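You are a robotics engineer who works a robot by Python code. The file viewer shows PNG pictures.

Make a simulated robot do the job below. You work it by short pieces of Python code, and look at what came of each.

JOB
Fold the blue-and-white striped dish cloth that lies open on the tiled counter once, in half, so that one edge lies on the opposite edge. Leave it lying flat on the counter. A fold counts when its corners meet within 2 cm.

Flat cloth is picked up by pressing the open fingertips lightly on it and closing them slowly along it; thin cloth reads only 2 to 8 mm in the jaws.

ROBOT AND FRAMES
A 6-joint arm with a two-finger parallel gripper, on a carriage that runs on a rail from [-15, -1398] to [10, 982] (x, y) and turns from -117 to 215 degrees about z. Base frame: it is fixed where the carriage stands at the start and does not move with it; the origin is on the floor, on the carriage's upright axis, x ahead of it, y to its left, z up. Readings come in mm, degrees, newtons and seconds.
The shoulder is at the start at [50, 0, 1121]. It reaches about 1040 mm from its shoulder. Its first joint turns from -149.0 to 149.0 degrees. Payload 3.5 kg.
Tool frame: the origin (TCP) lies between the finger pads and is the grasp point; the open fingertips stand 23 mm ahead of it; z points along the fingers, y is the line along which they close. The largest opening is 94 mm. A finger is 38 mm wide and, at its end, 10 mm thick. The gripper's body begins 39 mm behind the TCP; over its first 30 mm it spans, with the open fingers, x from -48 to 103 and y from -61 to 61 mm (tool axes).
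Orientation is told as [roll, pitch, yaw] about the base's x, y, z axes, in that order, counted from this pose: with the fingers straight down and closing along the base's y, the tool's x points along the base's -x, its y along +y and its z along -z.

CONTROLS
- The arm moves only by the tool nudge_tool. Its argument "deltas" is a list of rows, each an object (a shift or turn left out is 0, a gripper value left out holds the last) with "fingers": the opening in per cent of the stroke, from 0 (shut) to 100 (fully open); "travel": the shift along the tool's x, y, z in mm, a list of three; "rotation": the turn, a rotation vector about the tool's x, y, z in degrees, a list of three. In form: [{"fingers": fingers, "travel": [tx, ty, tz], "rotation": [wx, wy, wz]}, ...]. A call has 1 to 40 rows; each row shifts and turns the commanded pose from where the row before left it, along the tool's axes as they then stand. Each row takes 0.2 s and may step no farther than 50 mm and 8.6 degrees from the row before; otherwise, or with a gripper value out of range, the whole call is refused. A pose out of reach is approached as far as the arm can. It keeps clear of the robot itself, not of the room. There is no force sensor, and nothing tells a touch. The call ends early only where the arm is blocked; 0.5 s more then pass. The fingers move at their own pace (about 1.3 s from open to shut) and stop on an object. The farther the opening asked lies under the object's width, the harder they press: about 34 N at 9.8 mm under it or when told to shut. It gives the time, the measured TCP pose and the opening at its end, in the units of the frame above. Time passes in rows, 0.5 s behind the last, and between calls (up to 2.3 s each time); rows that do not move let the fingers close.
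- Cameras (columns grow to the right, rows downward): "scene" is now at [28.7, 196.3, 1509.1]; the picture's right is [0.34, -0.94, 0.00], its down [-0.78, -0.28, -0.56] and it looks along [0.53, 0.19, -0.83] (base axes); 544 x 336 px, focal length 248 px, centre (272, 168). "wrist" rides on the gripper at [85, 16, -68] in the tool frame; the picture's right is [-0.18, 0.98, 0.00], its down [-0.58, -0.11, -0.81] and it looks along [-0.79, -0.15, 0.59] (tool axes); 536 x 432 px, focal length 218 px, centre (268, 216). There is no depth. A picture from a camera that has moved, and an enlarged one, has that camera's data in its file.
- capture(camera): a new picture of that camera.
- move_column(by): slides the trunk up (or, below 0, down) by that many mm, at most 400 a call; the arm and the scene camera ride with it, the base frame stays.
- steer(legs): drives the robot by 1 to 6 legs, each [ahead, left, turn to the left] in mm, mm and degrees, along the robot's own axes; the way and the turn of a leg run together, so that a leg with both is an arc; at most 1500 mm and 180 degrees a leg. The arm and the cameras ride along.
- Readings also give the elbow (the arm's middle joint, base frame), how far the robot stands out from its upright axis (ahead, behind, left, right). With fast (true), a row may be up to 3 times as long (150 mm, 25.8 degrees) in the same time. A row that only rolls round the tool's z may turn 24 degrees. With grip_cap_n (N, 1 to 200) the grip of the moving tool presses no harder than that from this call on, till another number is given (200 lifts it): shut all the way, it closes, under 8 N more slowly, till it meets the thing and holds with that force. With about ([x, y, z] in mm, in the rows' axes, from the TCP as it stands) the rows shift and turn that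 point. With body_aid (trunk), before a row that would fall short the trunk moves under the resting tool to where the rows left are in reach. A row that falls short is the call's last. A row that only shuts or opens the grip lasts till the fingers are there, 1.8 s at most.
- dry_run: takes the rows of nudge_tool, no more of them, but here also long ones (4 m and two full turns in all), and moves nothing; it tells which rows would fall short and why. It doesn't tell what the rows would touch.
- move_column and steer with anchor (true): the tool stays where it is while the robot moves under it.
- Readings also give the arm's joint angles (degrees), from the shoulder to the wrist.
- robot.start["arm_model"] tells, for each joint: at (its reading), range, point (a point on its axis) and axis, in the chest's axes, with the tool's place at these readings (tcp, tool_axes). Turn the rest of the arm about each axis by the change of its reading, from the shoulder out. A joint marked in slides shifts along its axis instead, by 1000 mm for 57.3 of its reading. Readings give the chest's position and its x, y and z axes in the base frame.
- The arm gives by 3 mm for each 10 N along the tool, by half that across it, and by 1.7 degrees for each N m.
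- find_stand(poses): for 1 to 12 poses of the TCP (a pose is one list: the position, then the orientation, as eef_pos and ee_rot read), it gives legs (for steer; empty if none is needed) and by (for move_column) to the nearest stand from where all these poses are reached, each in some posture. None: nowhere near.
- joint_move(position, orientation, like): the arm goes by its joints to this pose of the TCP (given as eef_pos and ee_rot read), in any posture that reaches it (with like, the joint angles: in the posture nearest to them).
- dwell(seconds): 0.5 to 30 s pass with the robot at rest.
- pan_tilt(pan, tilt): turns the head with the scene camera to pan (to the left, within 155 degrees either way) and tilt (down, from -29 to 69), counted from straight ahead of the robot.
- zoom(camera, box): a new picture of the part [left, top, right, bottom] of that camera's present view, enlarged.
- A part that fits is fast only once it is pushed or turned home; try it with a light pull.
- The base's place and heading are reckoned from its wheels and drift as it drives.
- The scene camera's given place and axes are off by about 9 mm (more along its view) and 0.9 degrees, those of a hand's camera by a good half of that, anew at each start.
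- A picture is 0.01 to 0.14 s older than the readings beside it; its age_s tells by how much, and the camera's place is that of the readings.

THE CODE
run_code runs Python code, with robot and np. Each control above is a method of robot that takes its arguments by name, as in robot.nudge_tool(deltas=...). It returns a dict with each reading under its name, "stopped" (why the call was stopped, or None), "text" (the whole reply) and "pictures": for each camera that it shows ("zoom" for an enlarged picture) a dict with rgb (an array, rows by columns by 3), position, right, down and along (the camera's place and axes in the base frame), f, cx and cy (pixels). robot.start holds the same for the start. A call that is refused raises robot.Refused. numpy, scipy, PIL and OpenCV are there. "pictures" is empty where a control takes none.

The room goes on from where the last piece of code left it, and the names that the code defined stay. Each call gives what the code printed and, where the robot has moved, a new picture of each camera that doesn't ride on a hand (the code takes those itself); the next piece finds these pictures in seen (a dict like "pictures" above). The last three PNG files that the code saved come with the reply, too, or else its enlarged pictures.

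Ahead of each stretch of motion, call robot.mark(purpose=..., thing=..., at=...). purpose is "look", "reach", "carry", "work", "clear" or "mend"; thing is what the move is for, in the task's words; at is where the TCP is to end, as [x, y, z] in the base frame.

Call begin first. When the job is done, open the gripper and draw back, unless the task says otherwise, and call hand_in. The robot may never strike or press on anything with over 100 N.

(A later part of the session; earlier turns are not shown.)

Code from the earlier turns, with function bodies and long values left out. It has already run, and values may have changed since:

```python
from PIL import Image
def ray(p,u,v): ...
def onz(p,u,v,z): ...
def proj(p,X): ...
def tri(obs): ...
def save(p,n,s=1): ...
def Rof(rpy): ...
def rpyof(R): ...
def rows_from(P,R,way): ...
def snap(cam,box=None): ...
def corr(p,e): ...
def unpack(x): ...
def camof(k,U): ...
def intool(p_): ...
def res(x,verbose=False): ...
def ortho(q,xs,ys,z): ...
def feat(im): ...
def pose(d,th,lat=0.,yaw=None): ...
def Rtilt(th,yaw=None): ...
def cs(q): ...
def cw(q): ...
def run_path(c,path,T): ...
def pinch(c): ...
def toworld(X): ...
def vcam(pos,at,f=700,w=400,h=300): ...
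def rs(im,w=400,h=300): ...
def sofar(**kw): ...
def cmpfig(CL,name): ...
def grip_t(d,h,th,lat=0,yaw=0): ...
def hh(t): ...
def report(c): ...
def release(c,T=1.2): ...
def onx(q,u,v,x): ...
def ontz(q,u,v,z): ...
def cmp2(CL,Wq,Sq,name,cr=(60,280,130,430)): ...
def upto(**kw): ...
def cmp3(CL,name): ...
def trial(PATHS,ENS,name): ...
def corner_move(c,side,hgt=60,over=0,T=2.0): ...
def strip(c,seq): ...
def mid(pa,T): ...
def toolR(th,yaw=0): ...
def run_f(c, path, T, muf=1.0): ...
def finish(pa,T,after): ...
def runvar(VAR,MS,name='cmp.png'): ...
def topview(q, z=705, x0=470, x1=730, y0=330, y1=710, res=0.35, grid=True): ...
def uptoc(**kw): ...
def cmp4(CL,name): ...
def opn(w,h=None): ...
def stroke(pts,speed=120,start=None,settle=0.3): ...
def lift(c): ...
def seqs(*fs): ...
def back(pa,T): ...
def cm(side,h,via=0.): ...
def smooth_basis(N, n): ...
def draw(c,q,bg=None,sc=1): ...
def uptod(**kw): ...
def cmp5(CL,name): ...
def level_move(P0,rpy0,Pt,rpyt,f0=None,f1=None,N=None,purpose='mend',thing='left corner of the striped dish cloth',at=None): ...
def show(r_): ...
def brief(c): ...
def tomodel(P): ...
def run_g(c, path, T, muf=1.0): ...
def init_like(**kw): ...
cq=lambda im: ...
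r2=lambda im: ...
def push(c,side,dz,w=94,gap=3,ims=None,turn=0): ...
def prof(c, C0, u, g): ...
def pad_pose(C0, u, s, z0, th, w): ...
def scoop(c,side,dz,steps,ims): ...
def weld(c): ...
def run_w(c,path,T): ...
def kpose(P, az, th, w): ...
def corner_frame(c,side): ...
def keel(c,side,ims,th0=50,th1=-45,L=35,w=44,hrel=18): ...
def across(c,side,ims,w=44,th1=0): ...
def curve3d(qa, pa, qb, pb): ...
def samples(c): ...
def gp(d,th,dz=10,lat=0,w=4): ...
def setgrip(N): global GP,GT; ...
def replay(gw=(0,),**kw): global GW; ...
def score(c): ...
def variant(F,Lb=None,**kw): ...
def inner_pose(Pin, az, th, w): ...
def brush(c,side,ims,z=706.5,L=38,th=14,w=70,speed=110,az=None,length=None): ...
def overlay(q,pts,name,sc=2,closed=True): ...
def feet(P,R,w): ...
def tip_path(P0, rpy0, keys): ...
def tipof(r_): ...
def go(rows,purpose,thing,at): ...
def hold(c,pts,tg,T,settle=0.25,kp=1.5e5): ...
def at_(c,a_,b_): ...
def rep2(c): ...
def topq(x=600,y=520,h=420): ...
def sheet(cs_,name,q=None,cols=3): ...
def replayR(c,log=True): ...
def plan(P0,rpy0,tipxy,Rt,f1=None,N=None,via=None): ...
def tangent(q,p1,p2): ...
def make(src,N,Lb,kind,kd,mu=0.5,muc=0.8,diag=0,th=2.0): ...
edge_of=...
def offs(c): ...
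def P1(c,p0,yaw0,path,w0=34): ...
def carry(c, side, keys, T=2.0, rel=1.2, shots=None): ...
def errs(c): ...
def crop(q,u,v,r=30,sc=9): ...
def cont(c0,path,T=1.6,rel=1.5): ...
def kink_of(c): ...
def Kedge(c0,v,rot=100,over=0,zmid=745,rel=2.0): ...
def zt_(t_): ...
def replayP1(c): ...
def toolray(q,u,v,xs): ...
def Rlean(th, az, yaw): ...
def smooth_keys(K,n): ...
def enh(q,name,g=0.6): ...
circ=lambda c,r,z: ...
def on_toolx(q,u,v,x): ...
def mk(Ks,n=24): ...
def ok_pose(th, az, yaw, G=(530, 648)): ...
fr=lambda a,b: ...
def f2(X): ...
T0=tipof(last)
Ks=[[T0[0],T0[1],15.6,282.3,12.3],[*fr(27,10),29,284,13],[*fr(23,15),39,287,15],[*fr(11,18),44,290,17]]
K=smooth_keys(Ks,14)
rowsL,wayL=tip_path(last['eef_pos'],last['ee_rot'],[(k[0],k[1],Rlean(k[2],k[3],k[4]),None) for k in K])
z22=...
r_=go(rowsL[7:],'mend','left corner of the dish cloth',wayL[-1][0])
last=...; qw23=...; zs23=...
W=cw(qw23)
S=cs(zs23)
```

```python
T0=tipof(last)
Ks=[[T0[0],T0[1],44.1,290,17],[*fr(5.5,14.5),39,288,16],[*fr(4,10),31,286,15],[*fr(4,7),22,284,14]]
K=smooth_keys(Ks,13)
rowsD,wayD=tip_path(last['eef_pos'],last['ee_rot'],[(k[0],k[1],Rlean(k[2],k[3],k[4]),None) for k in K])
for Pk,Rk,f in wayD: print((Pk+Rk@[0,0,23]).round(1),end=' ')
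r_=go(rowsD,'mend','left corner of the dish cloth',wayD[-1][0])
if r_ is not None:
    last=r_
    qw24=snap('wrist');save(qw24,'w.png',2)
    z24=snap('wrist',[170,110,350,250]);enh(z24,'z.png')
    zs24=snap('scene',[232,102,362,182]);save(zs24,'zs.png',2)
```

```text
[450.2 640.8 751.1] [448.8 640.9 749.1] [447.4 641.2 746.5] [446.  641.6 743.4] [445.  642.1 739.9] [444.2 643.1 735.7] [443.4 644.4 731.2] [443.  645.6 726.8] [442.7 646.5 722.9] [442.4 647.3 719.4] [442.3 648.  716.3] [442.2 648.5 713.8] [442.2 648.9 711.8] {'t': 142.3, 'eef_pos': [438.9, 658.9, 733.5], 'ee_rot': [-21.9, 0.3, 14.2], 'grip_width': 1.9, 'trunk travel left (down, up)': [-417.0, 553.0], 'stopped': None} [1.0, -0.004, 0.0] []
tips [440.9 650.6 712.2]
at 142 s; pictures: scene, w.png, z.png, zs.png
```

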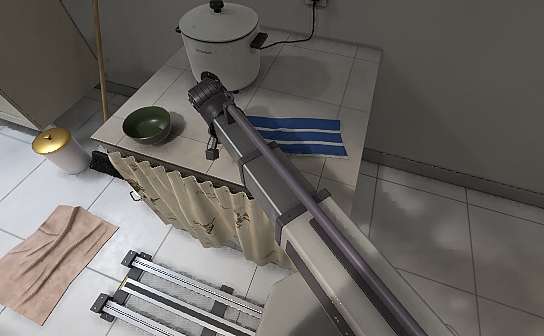

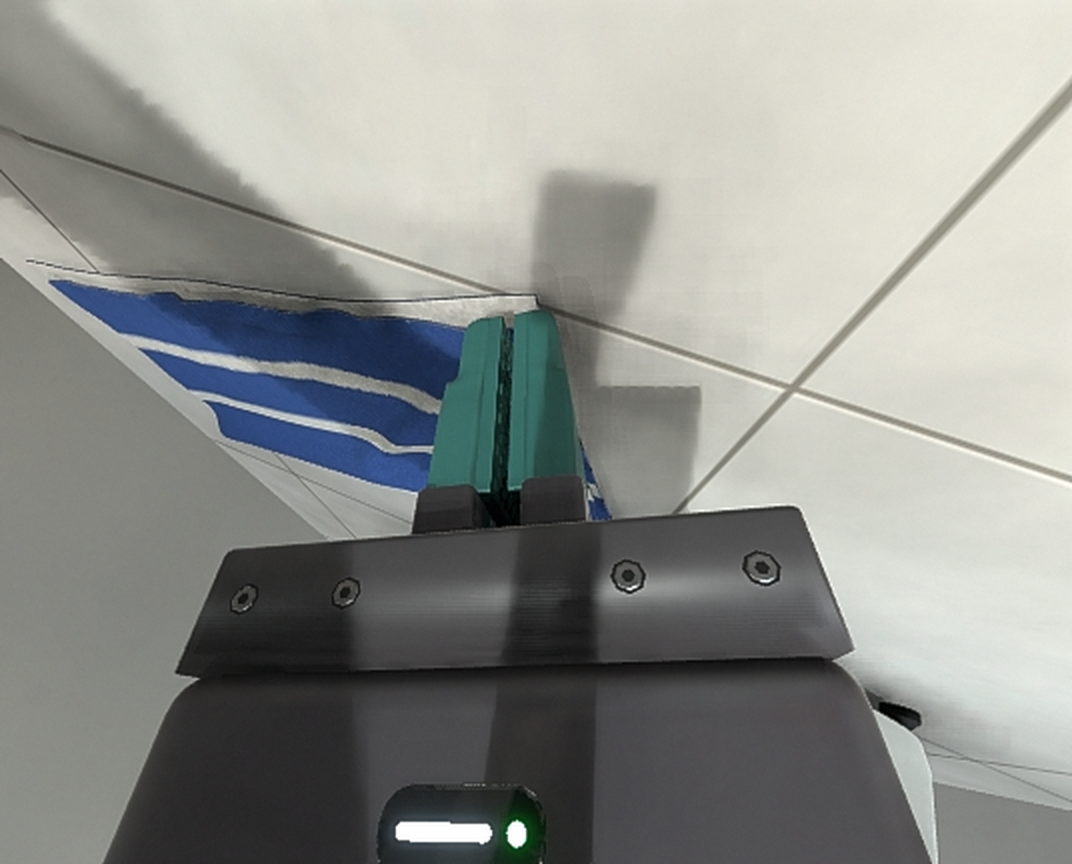

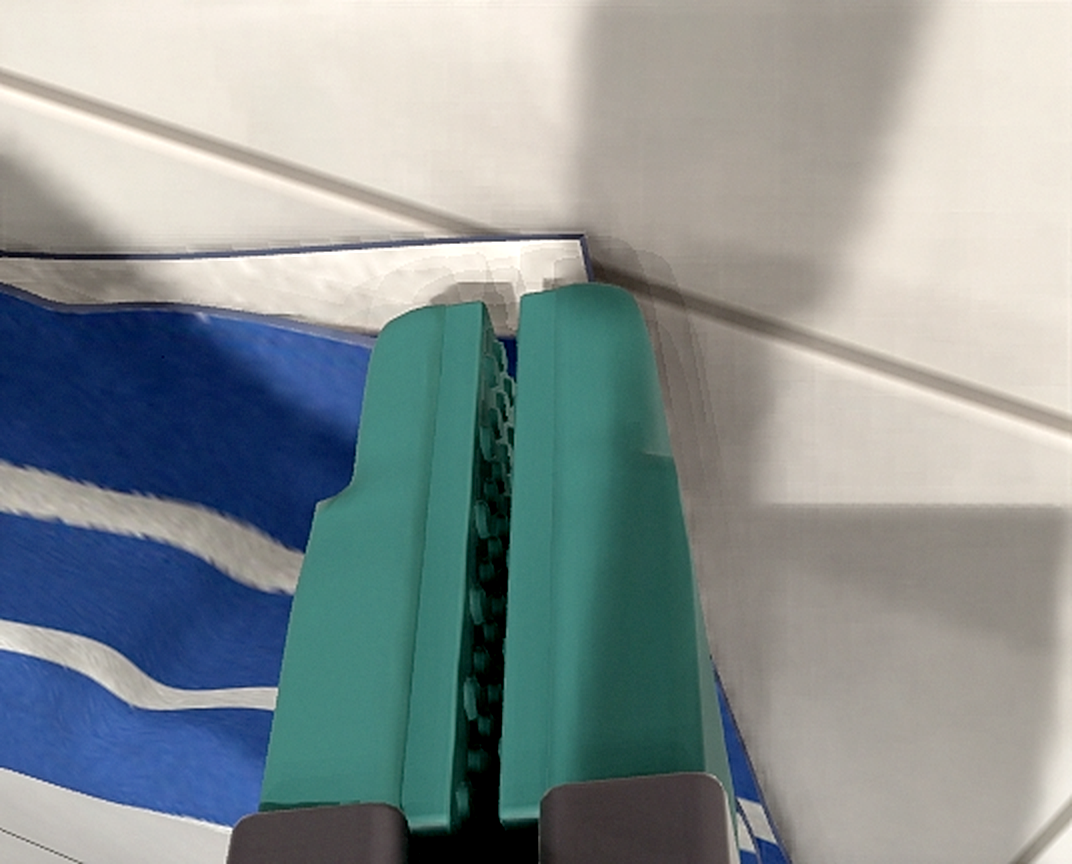

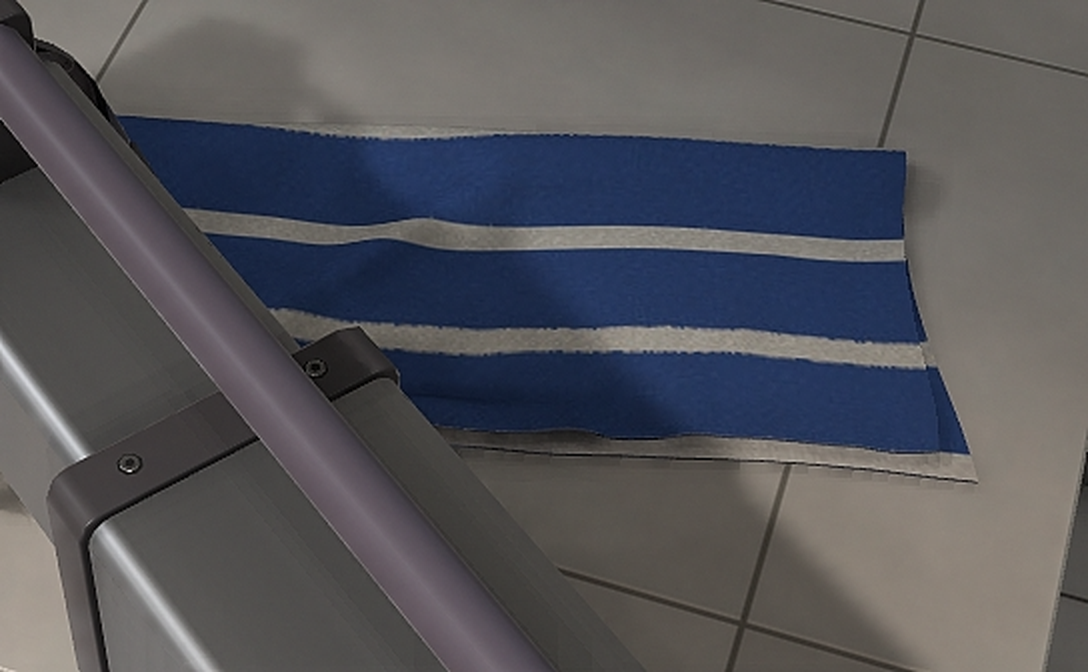

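```python
W=cw(z24);S=cs(zs24)
NLn=onz(W,586/2,235/2,701)[:2];e1=np.array([np.cos(np.radians(17)),np.sin(np.radians(17))]);e2=np.array([e1[1],-e1[0]])
for nm,(u,v,z) in {'NL':(586,235,701),'near a':(380,245,701),'near b':(200,256,701),'near c':(0,255,701),'edge a':(378,340,703.5),'edge b':(205,312,703),'edge c':(60,308,703),'side':(715,660,701),'s100':(758,800,701)}.items():
    X=onz(W,u/2,v/2,z);print(nm,X.round(1),f2(X))
for nm,(u,v,z) in {'NR':(978,483,701),'FR':(938,452,704),'foldR':(905,152,708)}.items():
    X=onz(S,u/2,v/2,z);print(nm,X.round(1),f2(X))
print('tips',f2(tipof(last)))
```

```text
NL [423.  650.4 701. ] (0.0, 0.0)
near a [432.1 629.2 701. ] (2.5, 23.0)
near b [441.9 607.  701. ] (5.4, 47.0)
near c [452.8 577.9 701. ] (7.3, 78.1)
edge a [442.7 629.2 703.5] (12.7, 26.0)
edge b [448.1 607.4 703. ] (11.5, 48.5)
edge c [456.1 586.2 703. ] (12.9, 71.1)
side [483.8 671.5 701. ] (64.4, -2.4)
s100 [516.9 683.  701. ] (99.3, -3.7)
NR [507.9 358.1 701. ] (-4.2, 304.4)
FR [514.2 373.6 704. ] (6.3, 291.4)
foldR [649.4 410.2 708. ] (146.3, 295.9)
tips (17.2, 5.1)
at 142 s; pictures: none, as the robot has not moved
```

```python
robot.mark(purpose='clear',thing='left corner of the dish cloth',at=[438.9,658.9,733.5])
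last=robot.nudge_tool(deltas=[{'fingers':24}]);show(last)
qw25=snap('wrist');save(qw25,'w.png',2)
z25=snap('wrist',[190,120,330,235]);enh(z25,'z.png')
```

```text
{'t': 143.3, 'eef_pos': [438.9, 658.9, 733.5], 'ee_rot': [-21.9, 0.3, 14.2], 'grip_width': 22.7, 'trunk travel left (down, up)': [-417.0, 553.0], 'stopped': None} [1.0, -0.004, 0.0] []
at 143 s; pictures: scene, w.png, z.png
```

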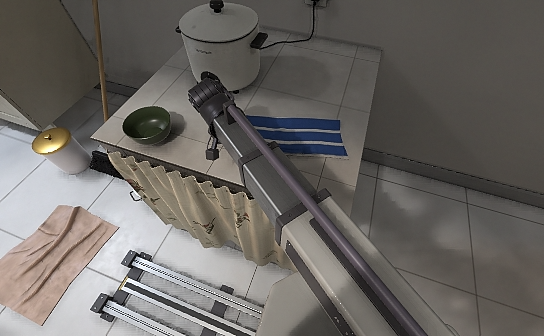

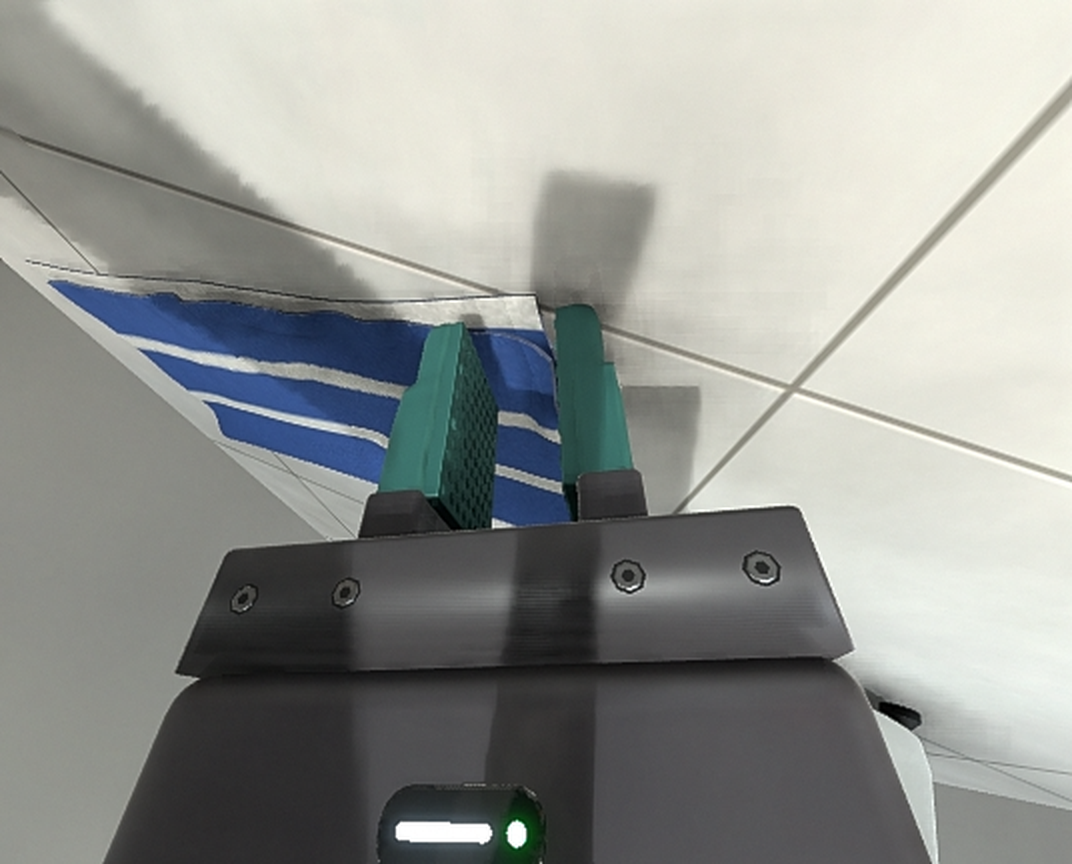

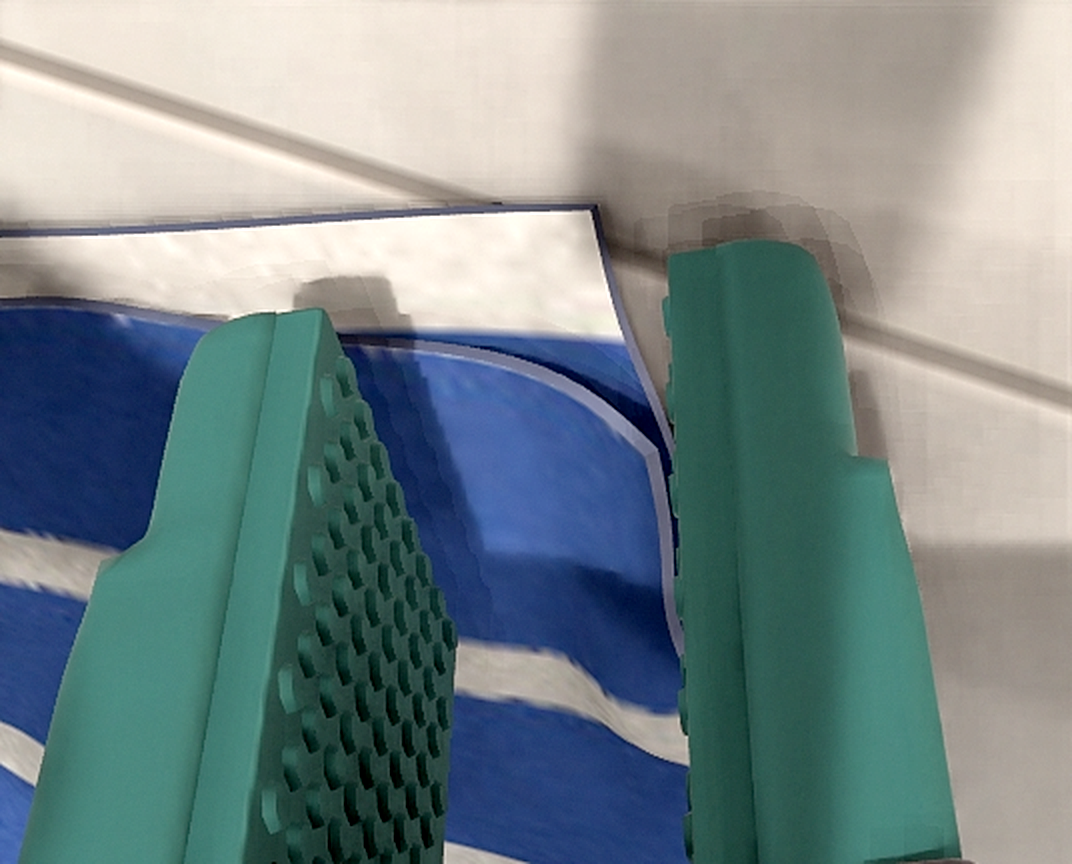

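```python
Z=cw(z25);NLn=onz(Z,598/2,205/2,701)[:2];print(NLn)
for nm,(u,v) in {'corner':(657,448),'mid':(540,365),'flat':(400,340),'side':(680,640)}.items():
    print(nm,[(z,f2(onz(Z,u/2,v/2,z)),round(float(np.linalg.norm(onz(Z,u/2,v/2,z)-[*NLn,701])),1)) for z in (703,706,709,712)])
print(f2(edge_of(last,1)),edge_of(last,1)[2],f2(edge_of(last,-1)),edge_of(last,-1)[2])
zr=snap('scene',[332,135,356,165]);enh(zr,'zr.png')
```

```text
[423.18304151 650.28639717]
corner [(703, (21.9, -0.7), 22.0), (706, (18.7, -2.5), 19.5), (709, (15.5, -4.3), 18.0), (712, (12.3, -6.1), 17.6)]
mid [(703, (14.0, 7.7), 16.2), (706, (11.1, 5.6), 13.4), (709, (8.2, 3.5), 12.0), (712, (5.3, 1.4), 12.3)]
flat [(703, (12.8, 20.2), 24.0), (706, (9.9, 17.6), 20.8), (709, (7.1, 15.1), 18.5), (712, (4.2, 12.5), 17.2)]
side [(703, (47.2, 2.3), 47.3), (706, (43.1, 0.4), 43.4), (709, (39.0, -1.5), 39.8), (712, (34.9, -3.4), 36.7)]
(17.5, -5.6) 707.9267053852898 (16.5, 15.4) 716.3934119886505
at 143 s; pictures: zr.png
```

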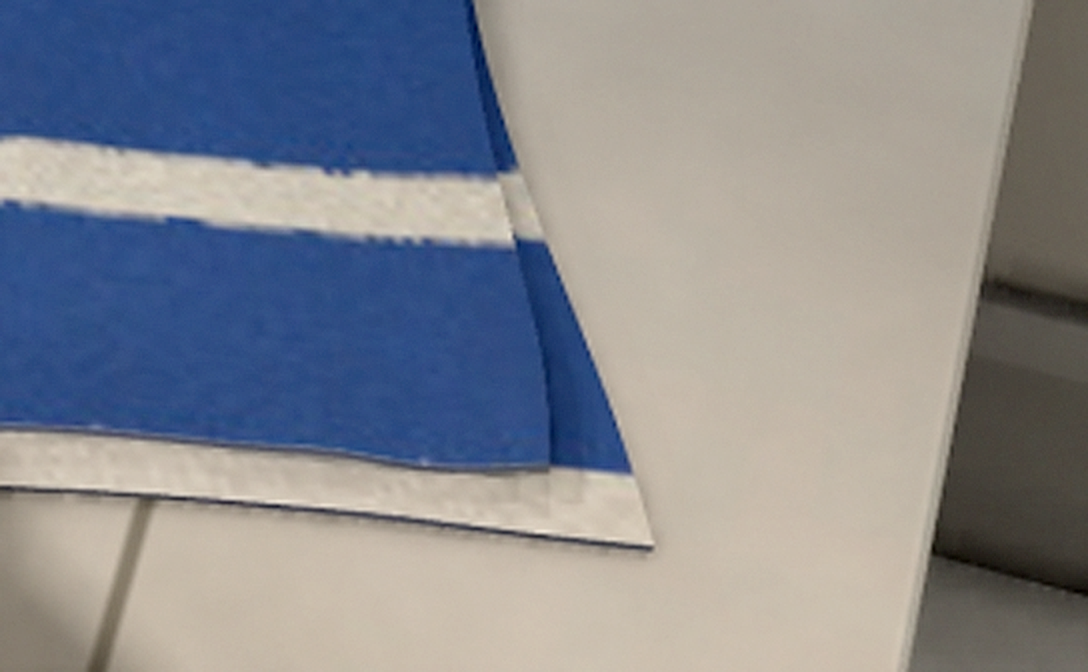

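```python
NL=NLn.copy()
tgt=fr(27,-17)
robot.mark(purpose='work',thing='left corner of the dish cloth',at=[float(tgt[0]),float(tgt[1]),725.3])
last=robot.move_column(by=4);show(last)
T0=tipof(last);print(T0,f2(T0))
Ks=[[T0[0],T0[1],21.9,284,14.2],[*fr(23,-9),19,285,15],[*fr(27,-16.5),11,286,16],[*fr(27,-17),0,286,16]]
K=smooth_keys(Ks,10)
rows,way=tip_path(last['eef_pos'],last['ee_rot'],[(k[0],k[1],Rlean(k[2],k[3],k[4]),None) for k in K])
for Pk,Rk,f in way: print(f2(Pk+Rk@[0,-11.3,23]),round((Pk+Rk@[0,-11.3,23])[2],1),end=' ')
print(max(float(np.linalg.norm(r['rotation'])) for r in rows))
r_=go(rows,'work','left corner of the dish cloth',way[-1][0])
if r_ is not None:
    last=r_
    qw26=snap('wrist');save(qw26,'w.png',2)
    z26=snap('wrist',[170,120,310,235]);enh(z26,'z.png')
```

```text
{'t': 144.0, 'eef_pos': [439.3, 659.4, 737.2], 'ee_rot': [-21.9, 0.3, 14.2], 'grip_width': 22.7, 'trunk travel left (down, up)': [-421.0, 549.0], 'stopped': None} [1.0, -0.004, 0.0] []
[441.29610051 651.05599092 715.86005869] (17.5, 4.6)
(18.4, 11.6) 719.7 (20.0, 7.7) 718.8 (21.7, 3.8) 717.2 (23.3, 0.3) 715.2 (25.3, -3.0) 712.0 (26.6, -5.1) 708.7 (26.9, -5.5) 706.0 (26.9, -5.6) 703.9 (26.9, -5.7) 702.5 (26.8, -5.7) 701.8 3.3261630740614763
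{'t': 146.4, 'eef_pos': [444.3, 674.4, 725.5], 'ee_rot': [-0.2, -0.4, 15.9], 'grip_width': 22.2, 'trunk travel left (down, up)': [-421.0, 549.0], 'stopped': None} [1.0, -0.0039, 0.0006] []
tips [444.5 674.4 702.5]
at 146 s; pictures: scene, w.png, z.png
```

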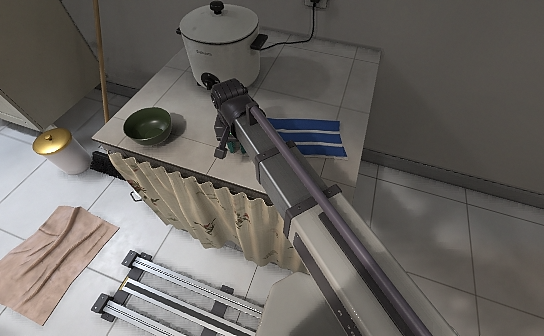

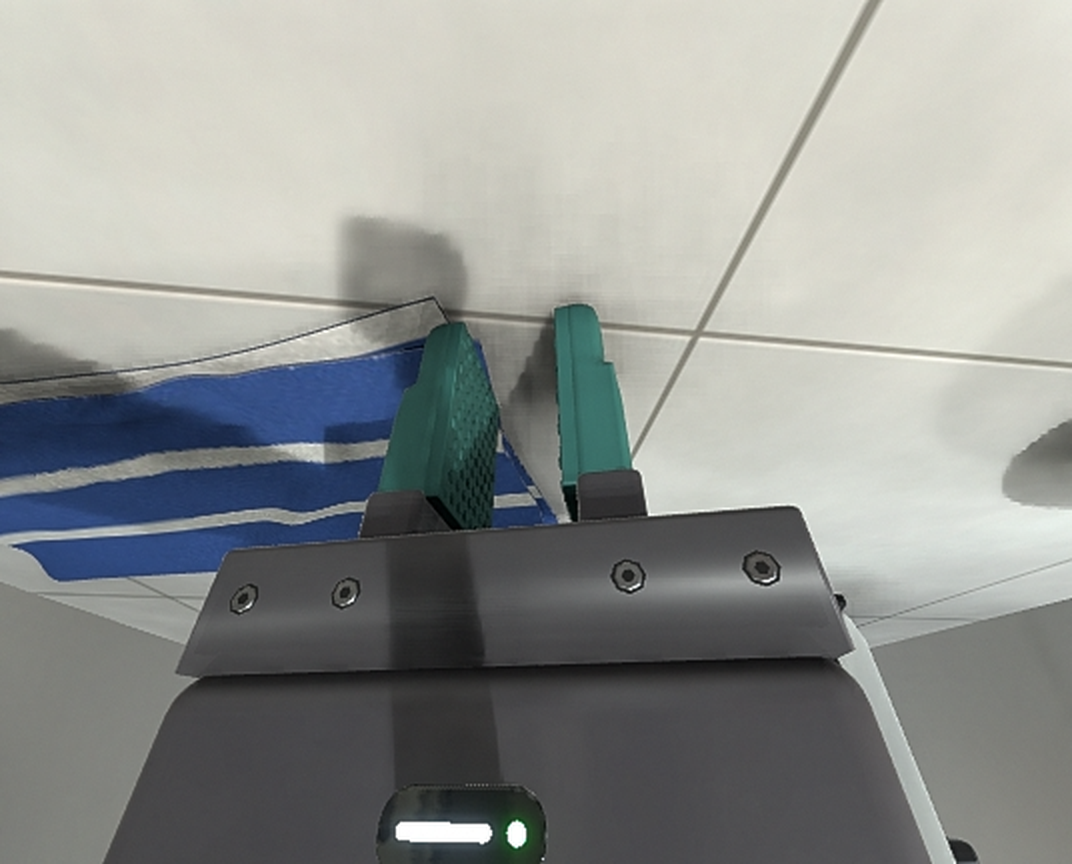

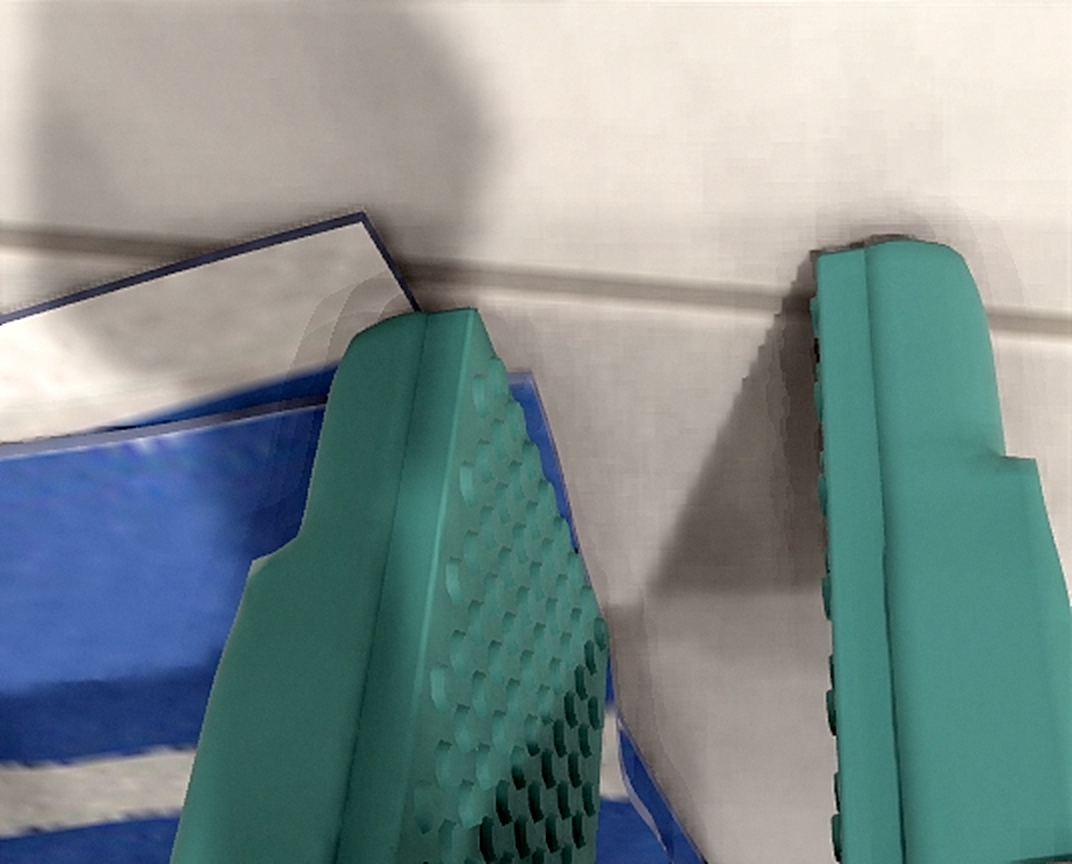

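```python
Z=cw(z26);NLn=onz(Z,364/2,212/2,701.3)[:2];X=onz(Z,530/2,372/2,702.6);print('pressed',NLn,f2(X),np.linalg.norm(X[:2]-NLn))
robot.mark(purpose='clear',thing='dish cloth',at=[444.3,674.4,785])
last=robot.move_column(by=60);show(last)
qw27=snap('wrist');save(qw27,'w.png',2)
z27=snap('wrist',[170,60,310,175]);enh(z27,'z.png')
zs27=snap('scene',[232,108,362,188]);save(zs27,'zs.png',2)
```

```text
pressed [421.38324671 651.01760477] (14.2, -6.9) 15.786520812305612
{'t': 147.5, 'eef_pos': [444.6, 673.9, 784.9], 'ee_rot': [0.0, -0.3, 15.8], 'grip_width': 22.5, 'trunk travel left (down, up)': [-481.0, 489.0], 'stopped': None} [1.0, -0.004, 0.0] []
at 148 s; pictures: scene, w.png, z.png, zs.png
```

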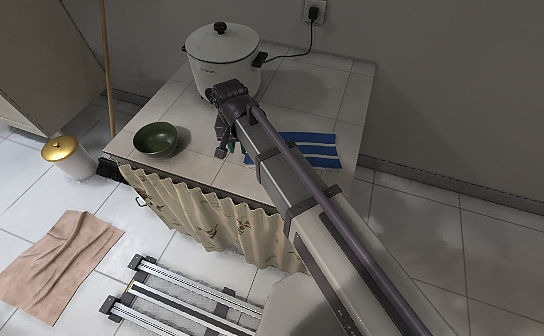

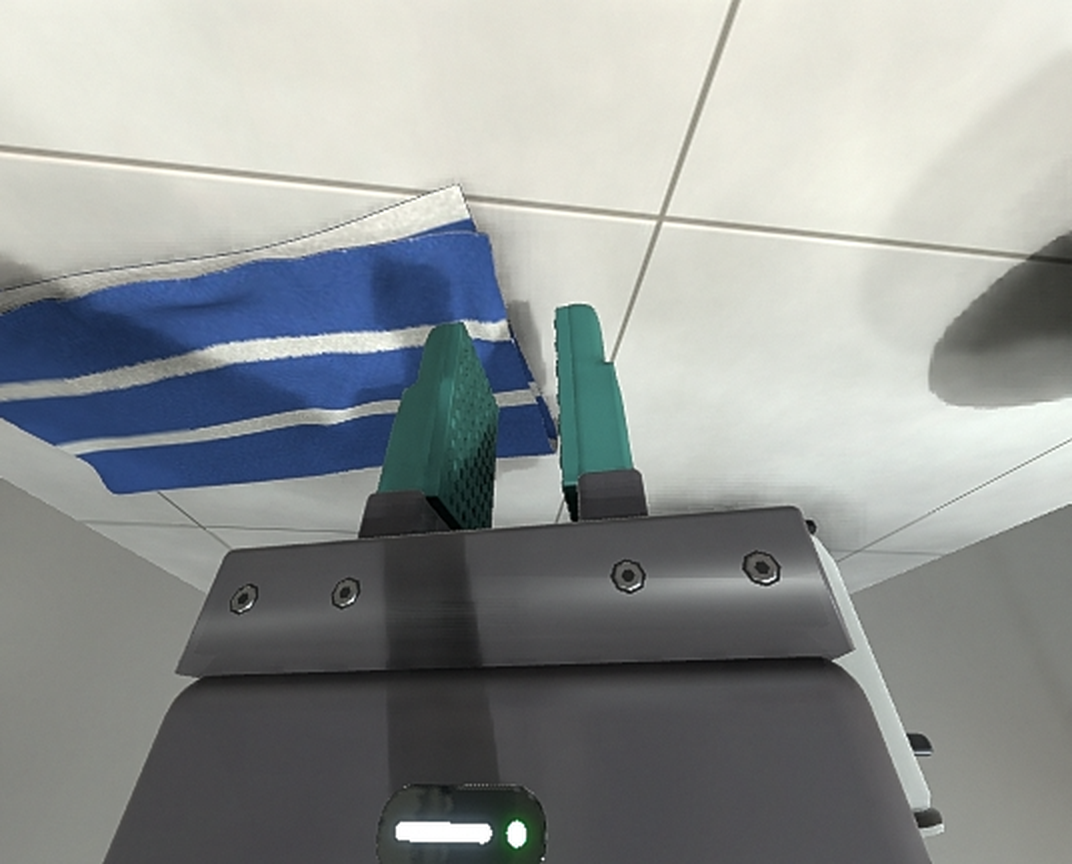

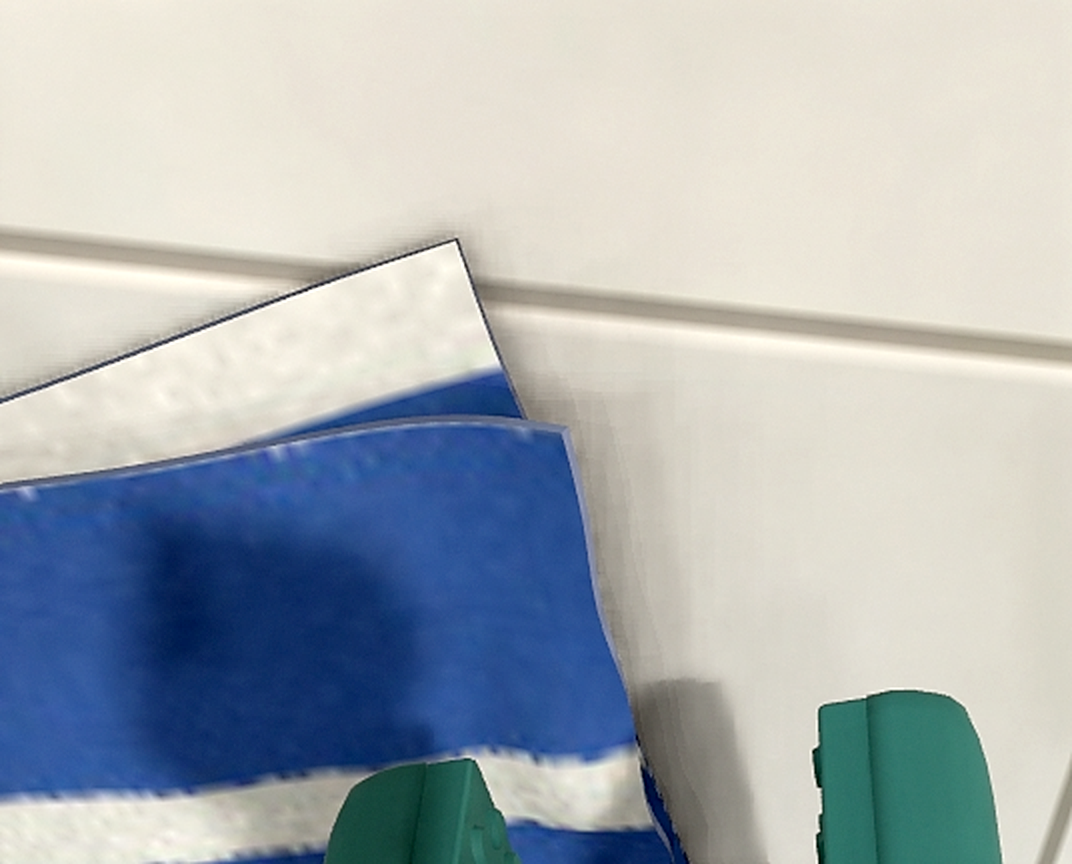

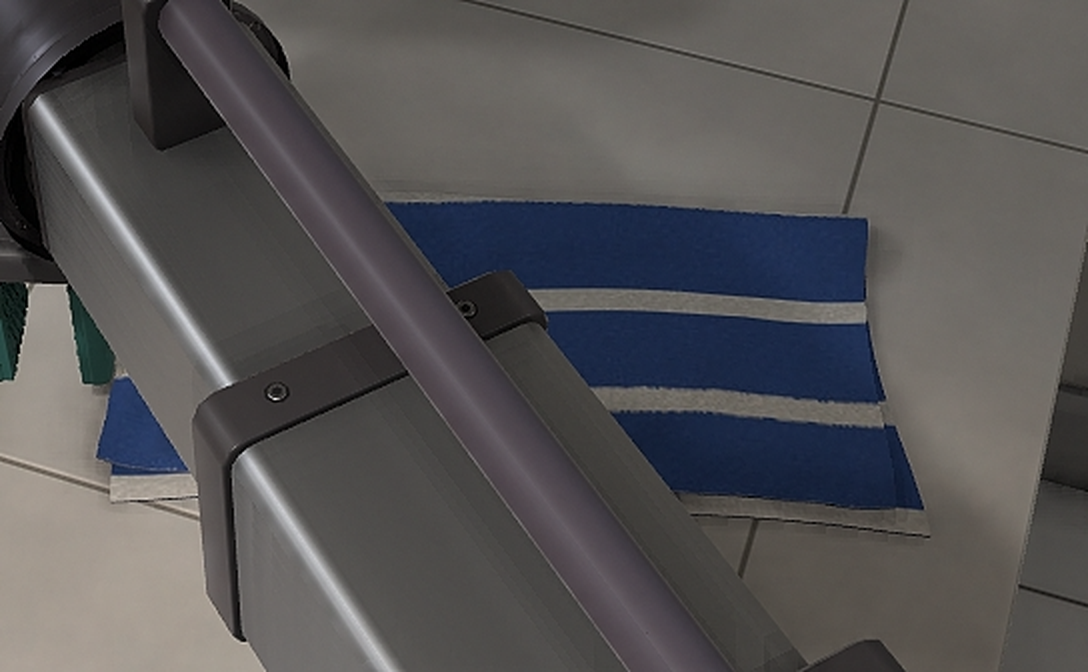

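```python
sl=snap('scene',[238,157,262,172]);enh(sl,'sl.png')
sr=snap('scene',[326,160,350,175]);enh(sr,'sr.png')
wl=snap('wrist',[210,82,262,124]);enh(wl,'wl.png')
```

```text
at 148 s; pictures: sl.png, sr.png, wl.png
```

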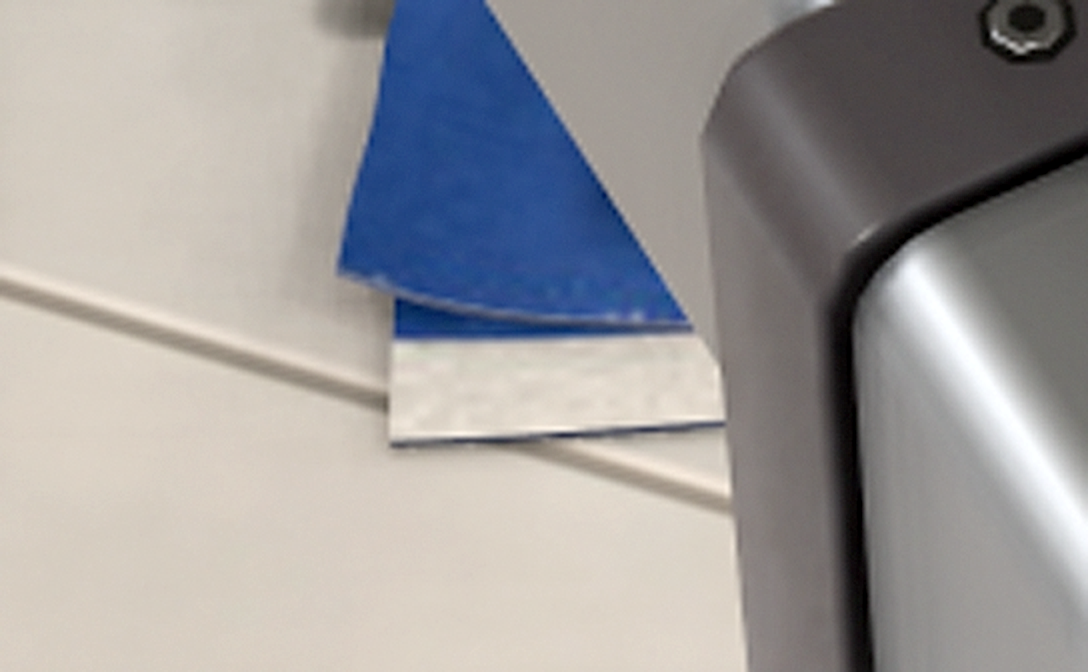

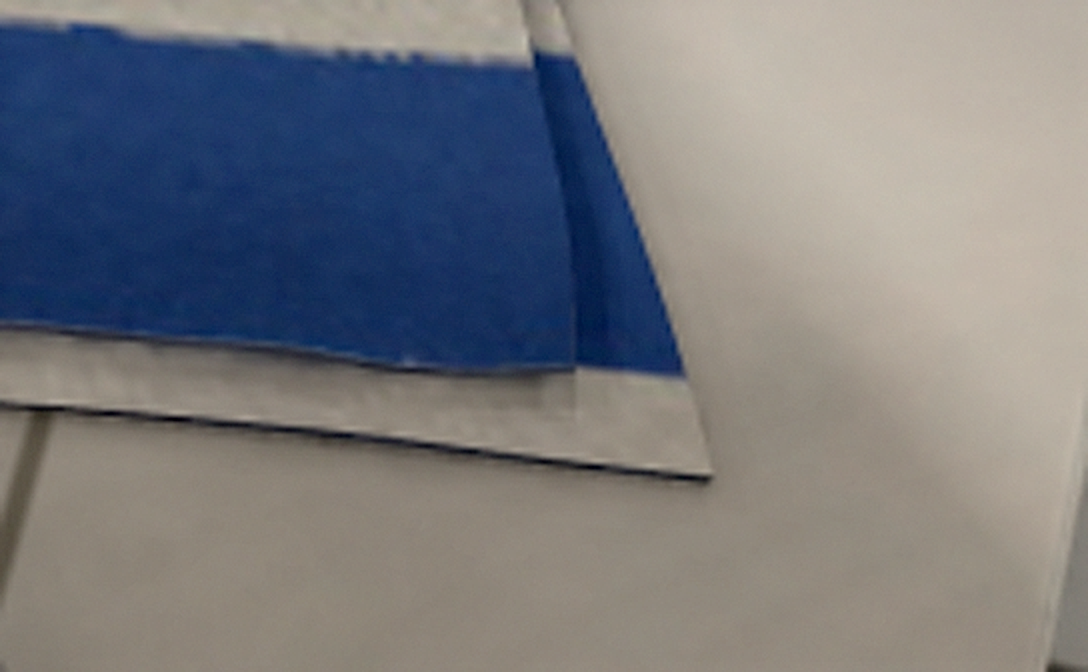

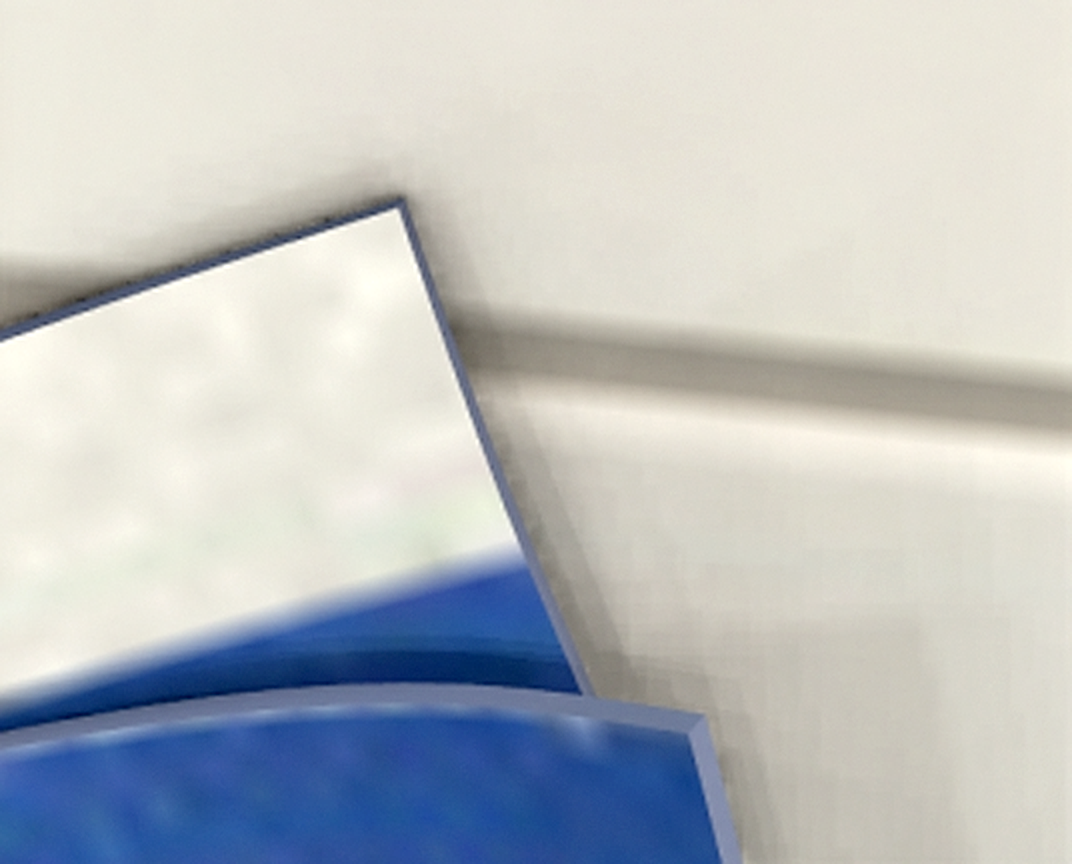

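```python
SL=cs(sl);SR=cs(sr);WL=cw(wl)
a,ea=tri([(SL,390/2,445/2),(WL,403/2,201/2)]);b,eb=tri([(SL,337/2,273/2),(WL,698/2,723/2)])
print('NL',a.round(1),ea,'FL',b.round(1),eb,'gap',np.linalg.norm(a-b))
for nm,C_,p1,p2 in [('scene L',SL,(390,445),(337,273)),('wrist L',WL,(403,201),(698,723)),('scene R',SR,(713,479),(576,369))]:
    A_=onz(C_,p1[0]/2,p1[1]/2,700.7)
    print(nm,A_.round(1),[(z,round(float(np.linalg.norm(onz(C_,p2[0]/2,p2[1]/2,z)-A_)),1)) for z in (702,704,706,708,710,712)])
print('near edge length',np.linalg.norm(onz(SL,195,222.5,700.7)-onz(SR,356.5,239.5,700.7)))
```

```text
NL [424.1 649.8 699.6] [0.1913832042692651, 0.19138320426930838] FL [436.3 659.8 707.6] [0.11971688312651758, 0.11971688312638899] gap 17.672700436350976
scene L [423.2 649.4 700.7] [(702, 20.6), (704, 19.4), (706, 18.5), (708, 17.8), (710, 17.5), (712, 17.5)]
wrist L [423.8 649.9 700.7] [(702, 18.6), (704, 17.9), (706, 17.6), (708, 17.5), (710, 17.7), (712, 18.2)]
scene R [508.4 358.3 700.7] [(702, 16.7), (704, 16.6), (706, 16.8), (708, 17.4), (710, 18.3), (712, 19.5)]
near edge length 303.3631532079837
at 148 s; pictures: none, as the robot has not moved
```

```python
rows,way=plan(last['eef_pos'],last['ee_rot'],(265,690),Rof([0,0,15.8]),100,8)
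print([ (round(float(np.linalg.norm(r['travel'])),1),round(float(np.linalg.norm(r['rotation'])),1)) for r in rows])
r_=go(rows,'clear','dish cloth',way[-1][0])
if r_ is not None:
    last=r_
    qw28=snap('wrist');save(qw28,'w.png',2)
    zs28=snap('scene',[228,108,358,188]);save(zs28,'zs.png',2)
```

```text
[(15.1, 0.0), (21.5, 0.0), (25.7, 0.0), (27.8, 0.0), (27.8, 0.0), (25.7, 0.0), (21.5, 0.0), (15.1, 0.0)]
{'t': 149.6, 'eef_pos': [264.2, 688.9, 783.7], 'ee_rot': [-0.1, -0.1, 15.9], 'grip_width': 94.0, 'trunk travel left (down, up)': [-481.0, 489.0], 'stopped': None} [1.0, -0.004, -0.0001] []
tips [264.2 688.9 760.7]
at 150 s; pictures: scene, w.png, zs.png
```

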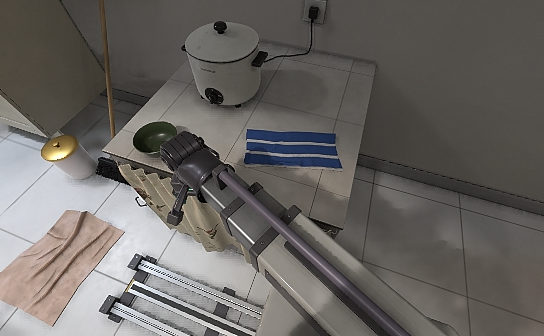

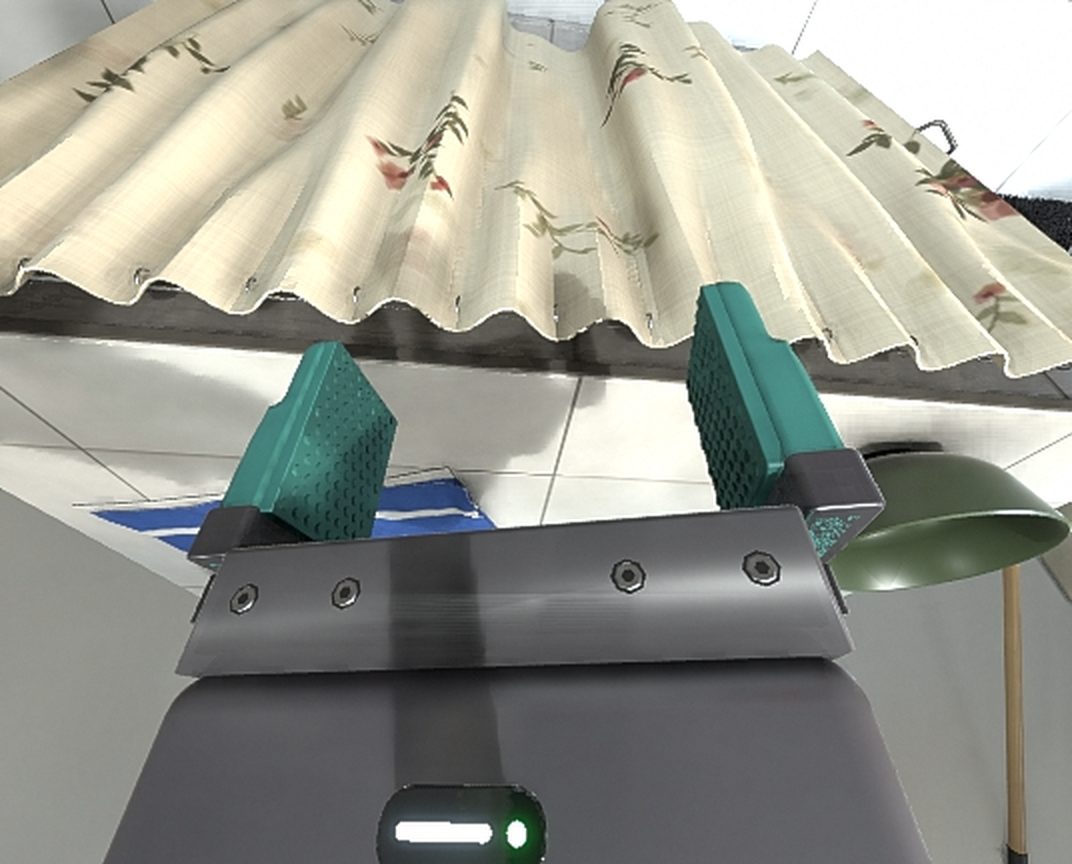

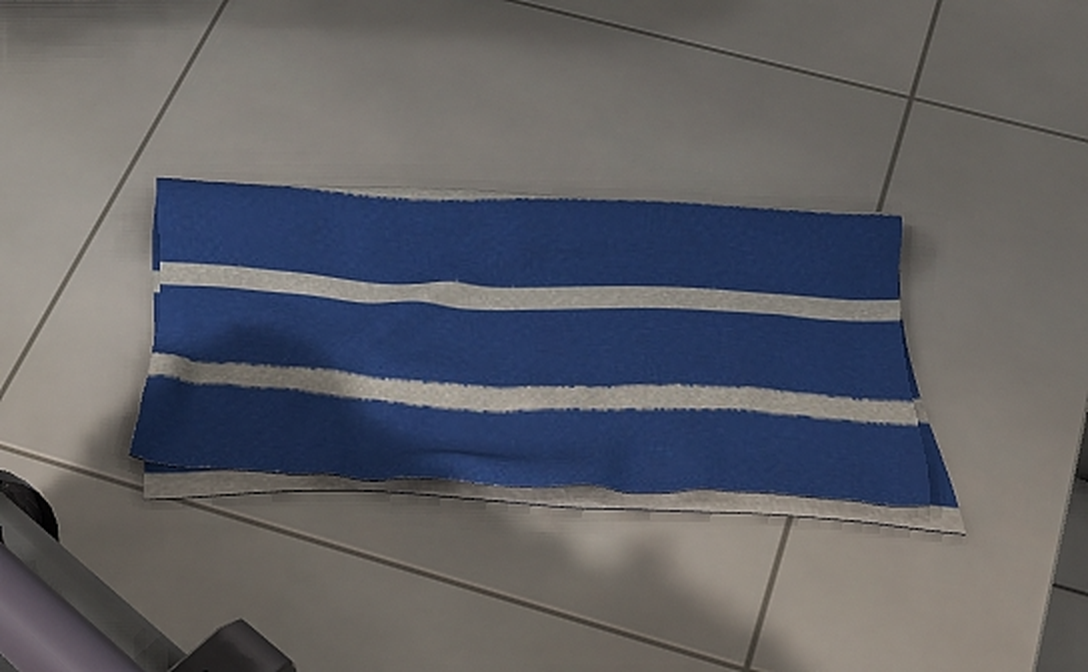

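```python
last=robot.dwell(seconds=3);show(last)
sl2=snap('scene',[238,157,262,172]);sr2=snap('scene',[326,160,350,175])
wr=snap('wrist',[28,236,72,272]);enh(wr,'wr.png')
both=np.vstack([sl2['rgb'],sr2['rgb']]);im=Image.fromarray(both).resize((1088,1344),Image.LANCZOS);im.save('both.png')
now=snap('scene');st=robot.start['pictures']['scene']
Image.fromarray(np.vstack([st['rgb'],now['rgb']])).resize((1088,1344),Image.LANCZOS).save('cmp.png')
print(np.abs(sl2['rgb'].astype(float)-sl['rgb'])[100:240,150:330].mean(),np.abs(sr2['rgb'].astype(float)-sr['rgb'])[150:260,200:380].mean())
```

```text
{'t': 152.6, 'eef_pos': [264.5, 688.9, 783.7], 'ee_rot': [-0.1, 0.0, 16.0], 'grip_width': 94.0, 'trunk travel left (down, up)': [-481.0, 489.0], 'stopped': None} [1.0, -0.004, 0.0] []
43.2327380952381 42.890892255892254
at 153 s; pictures: scene, wr.png, both.png, cmp.png
```

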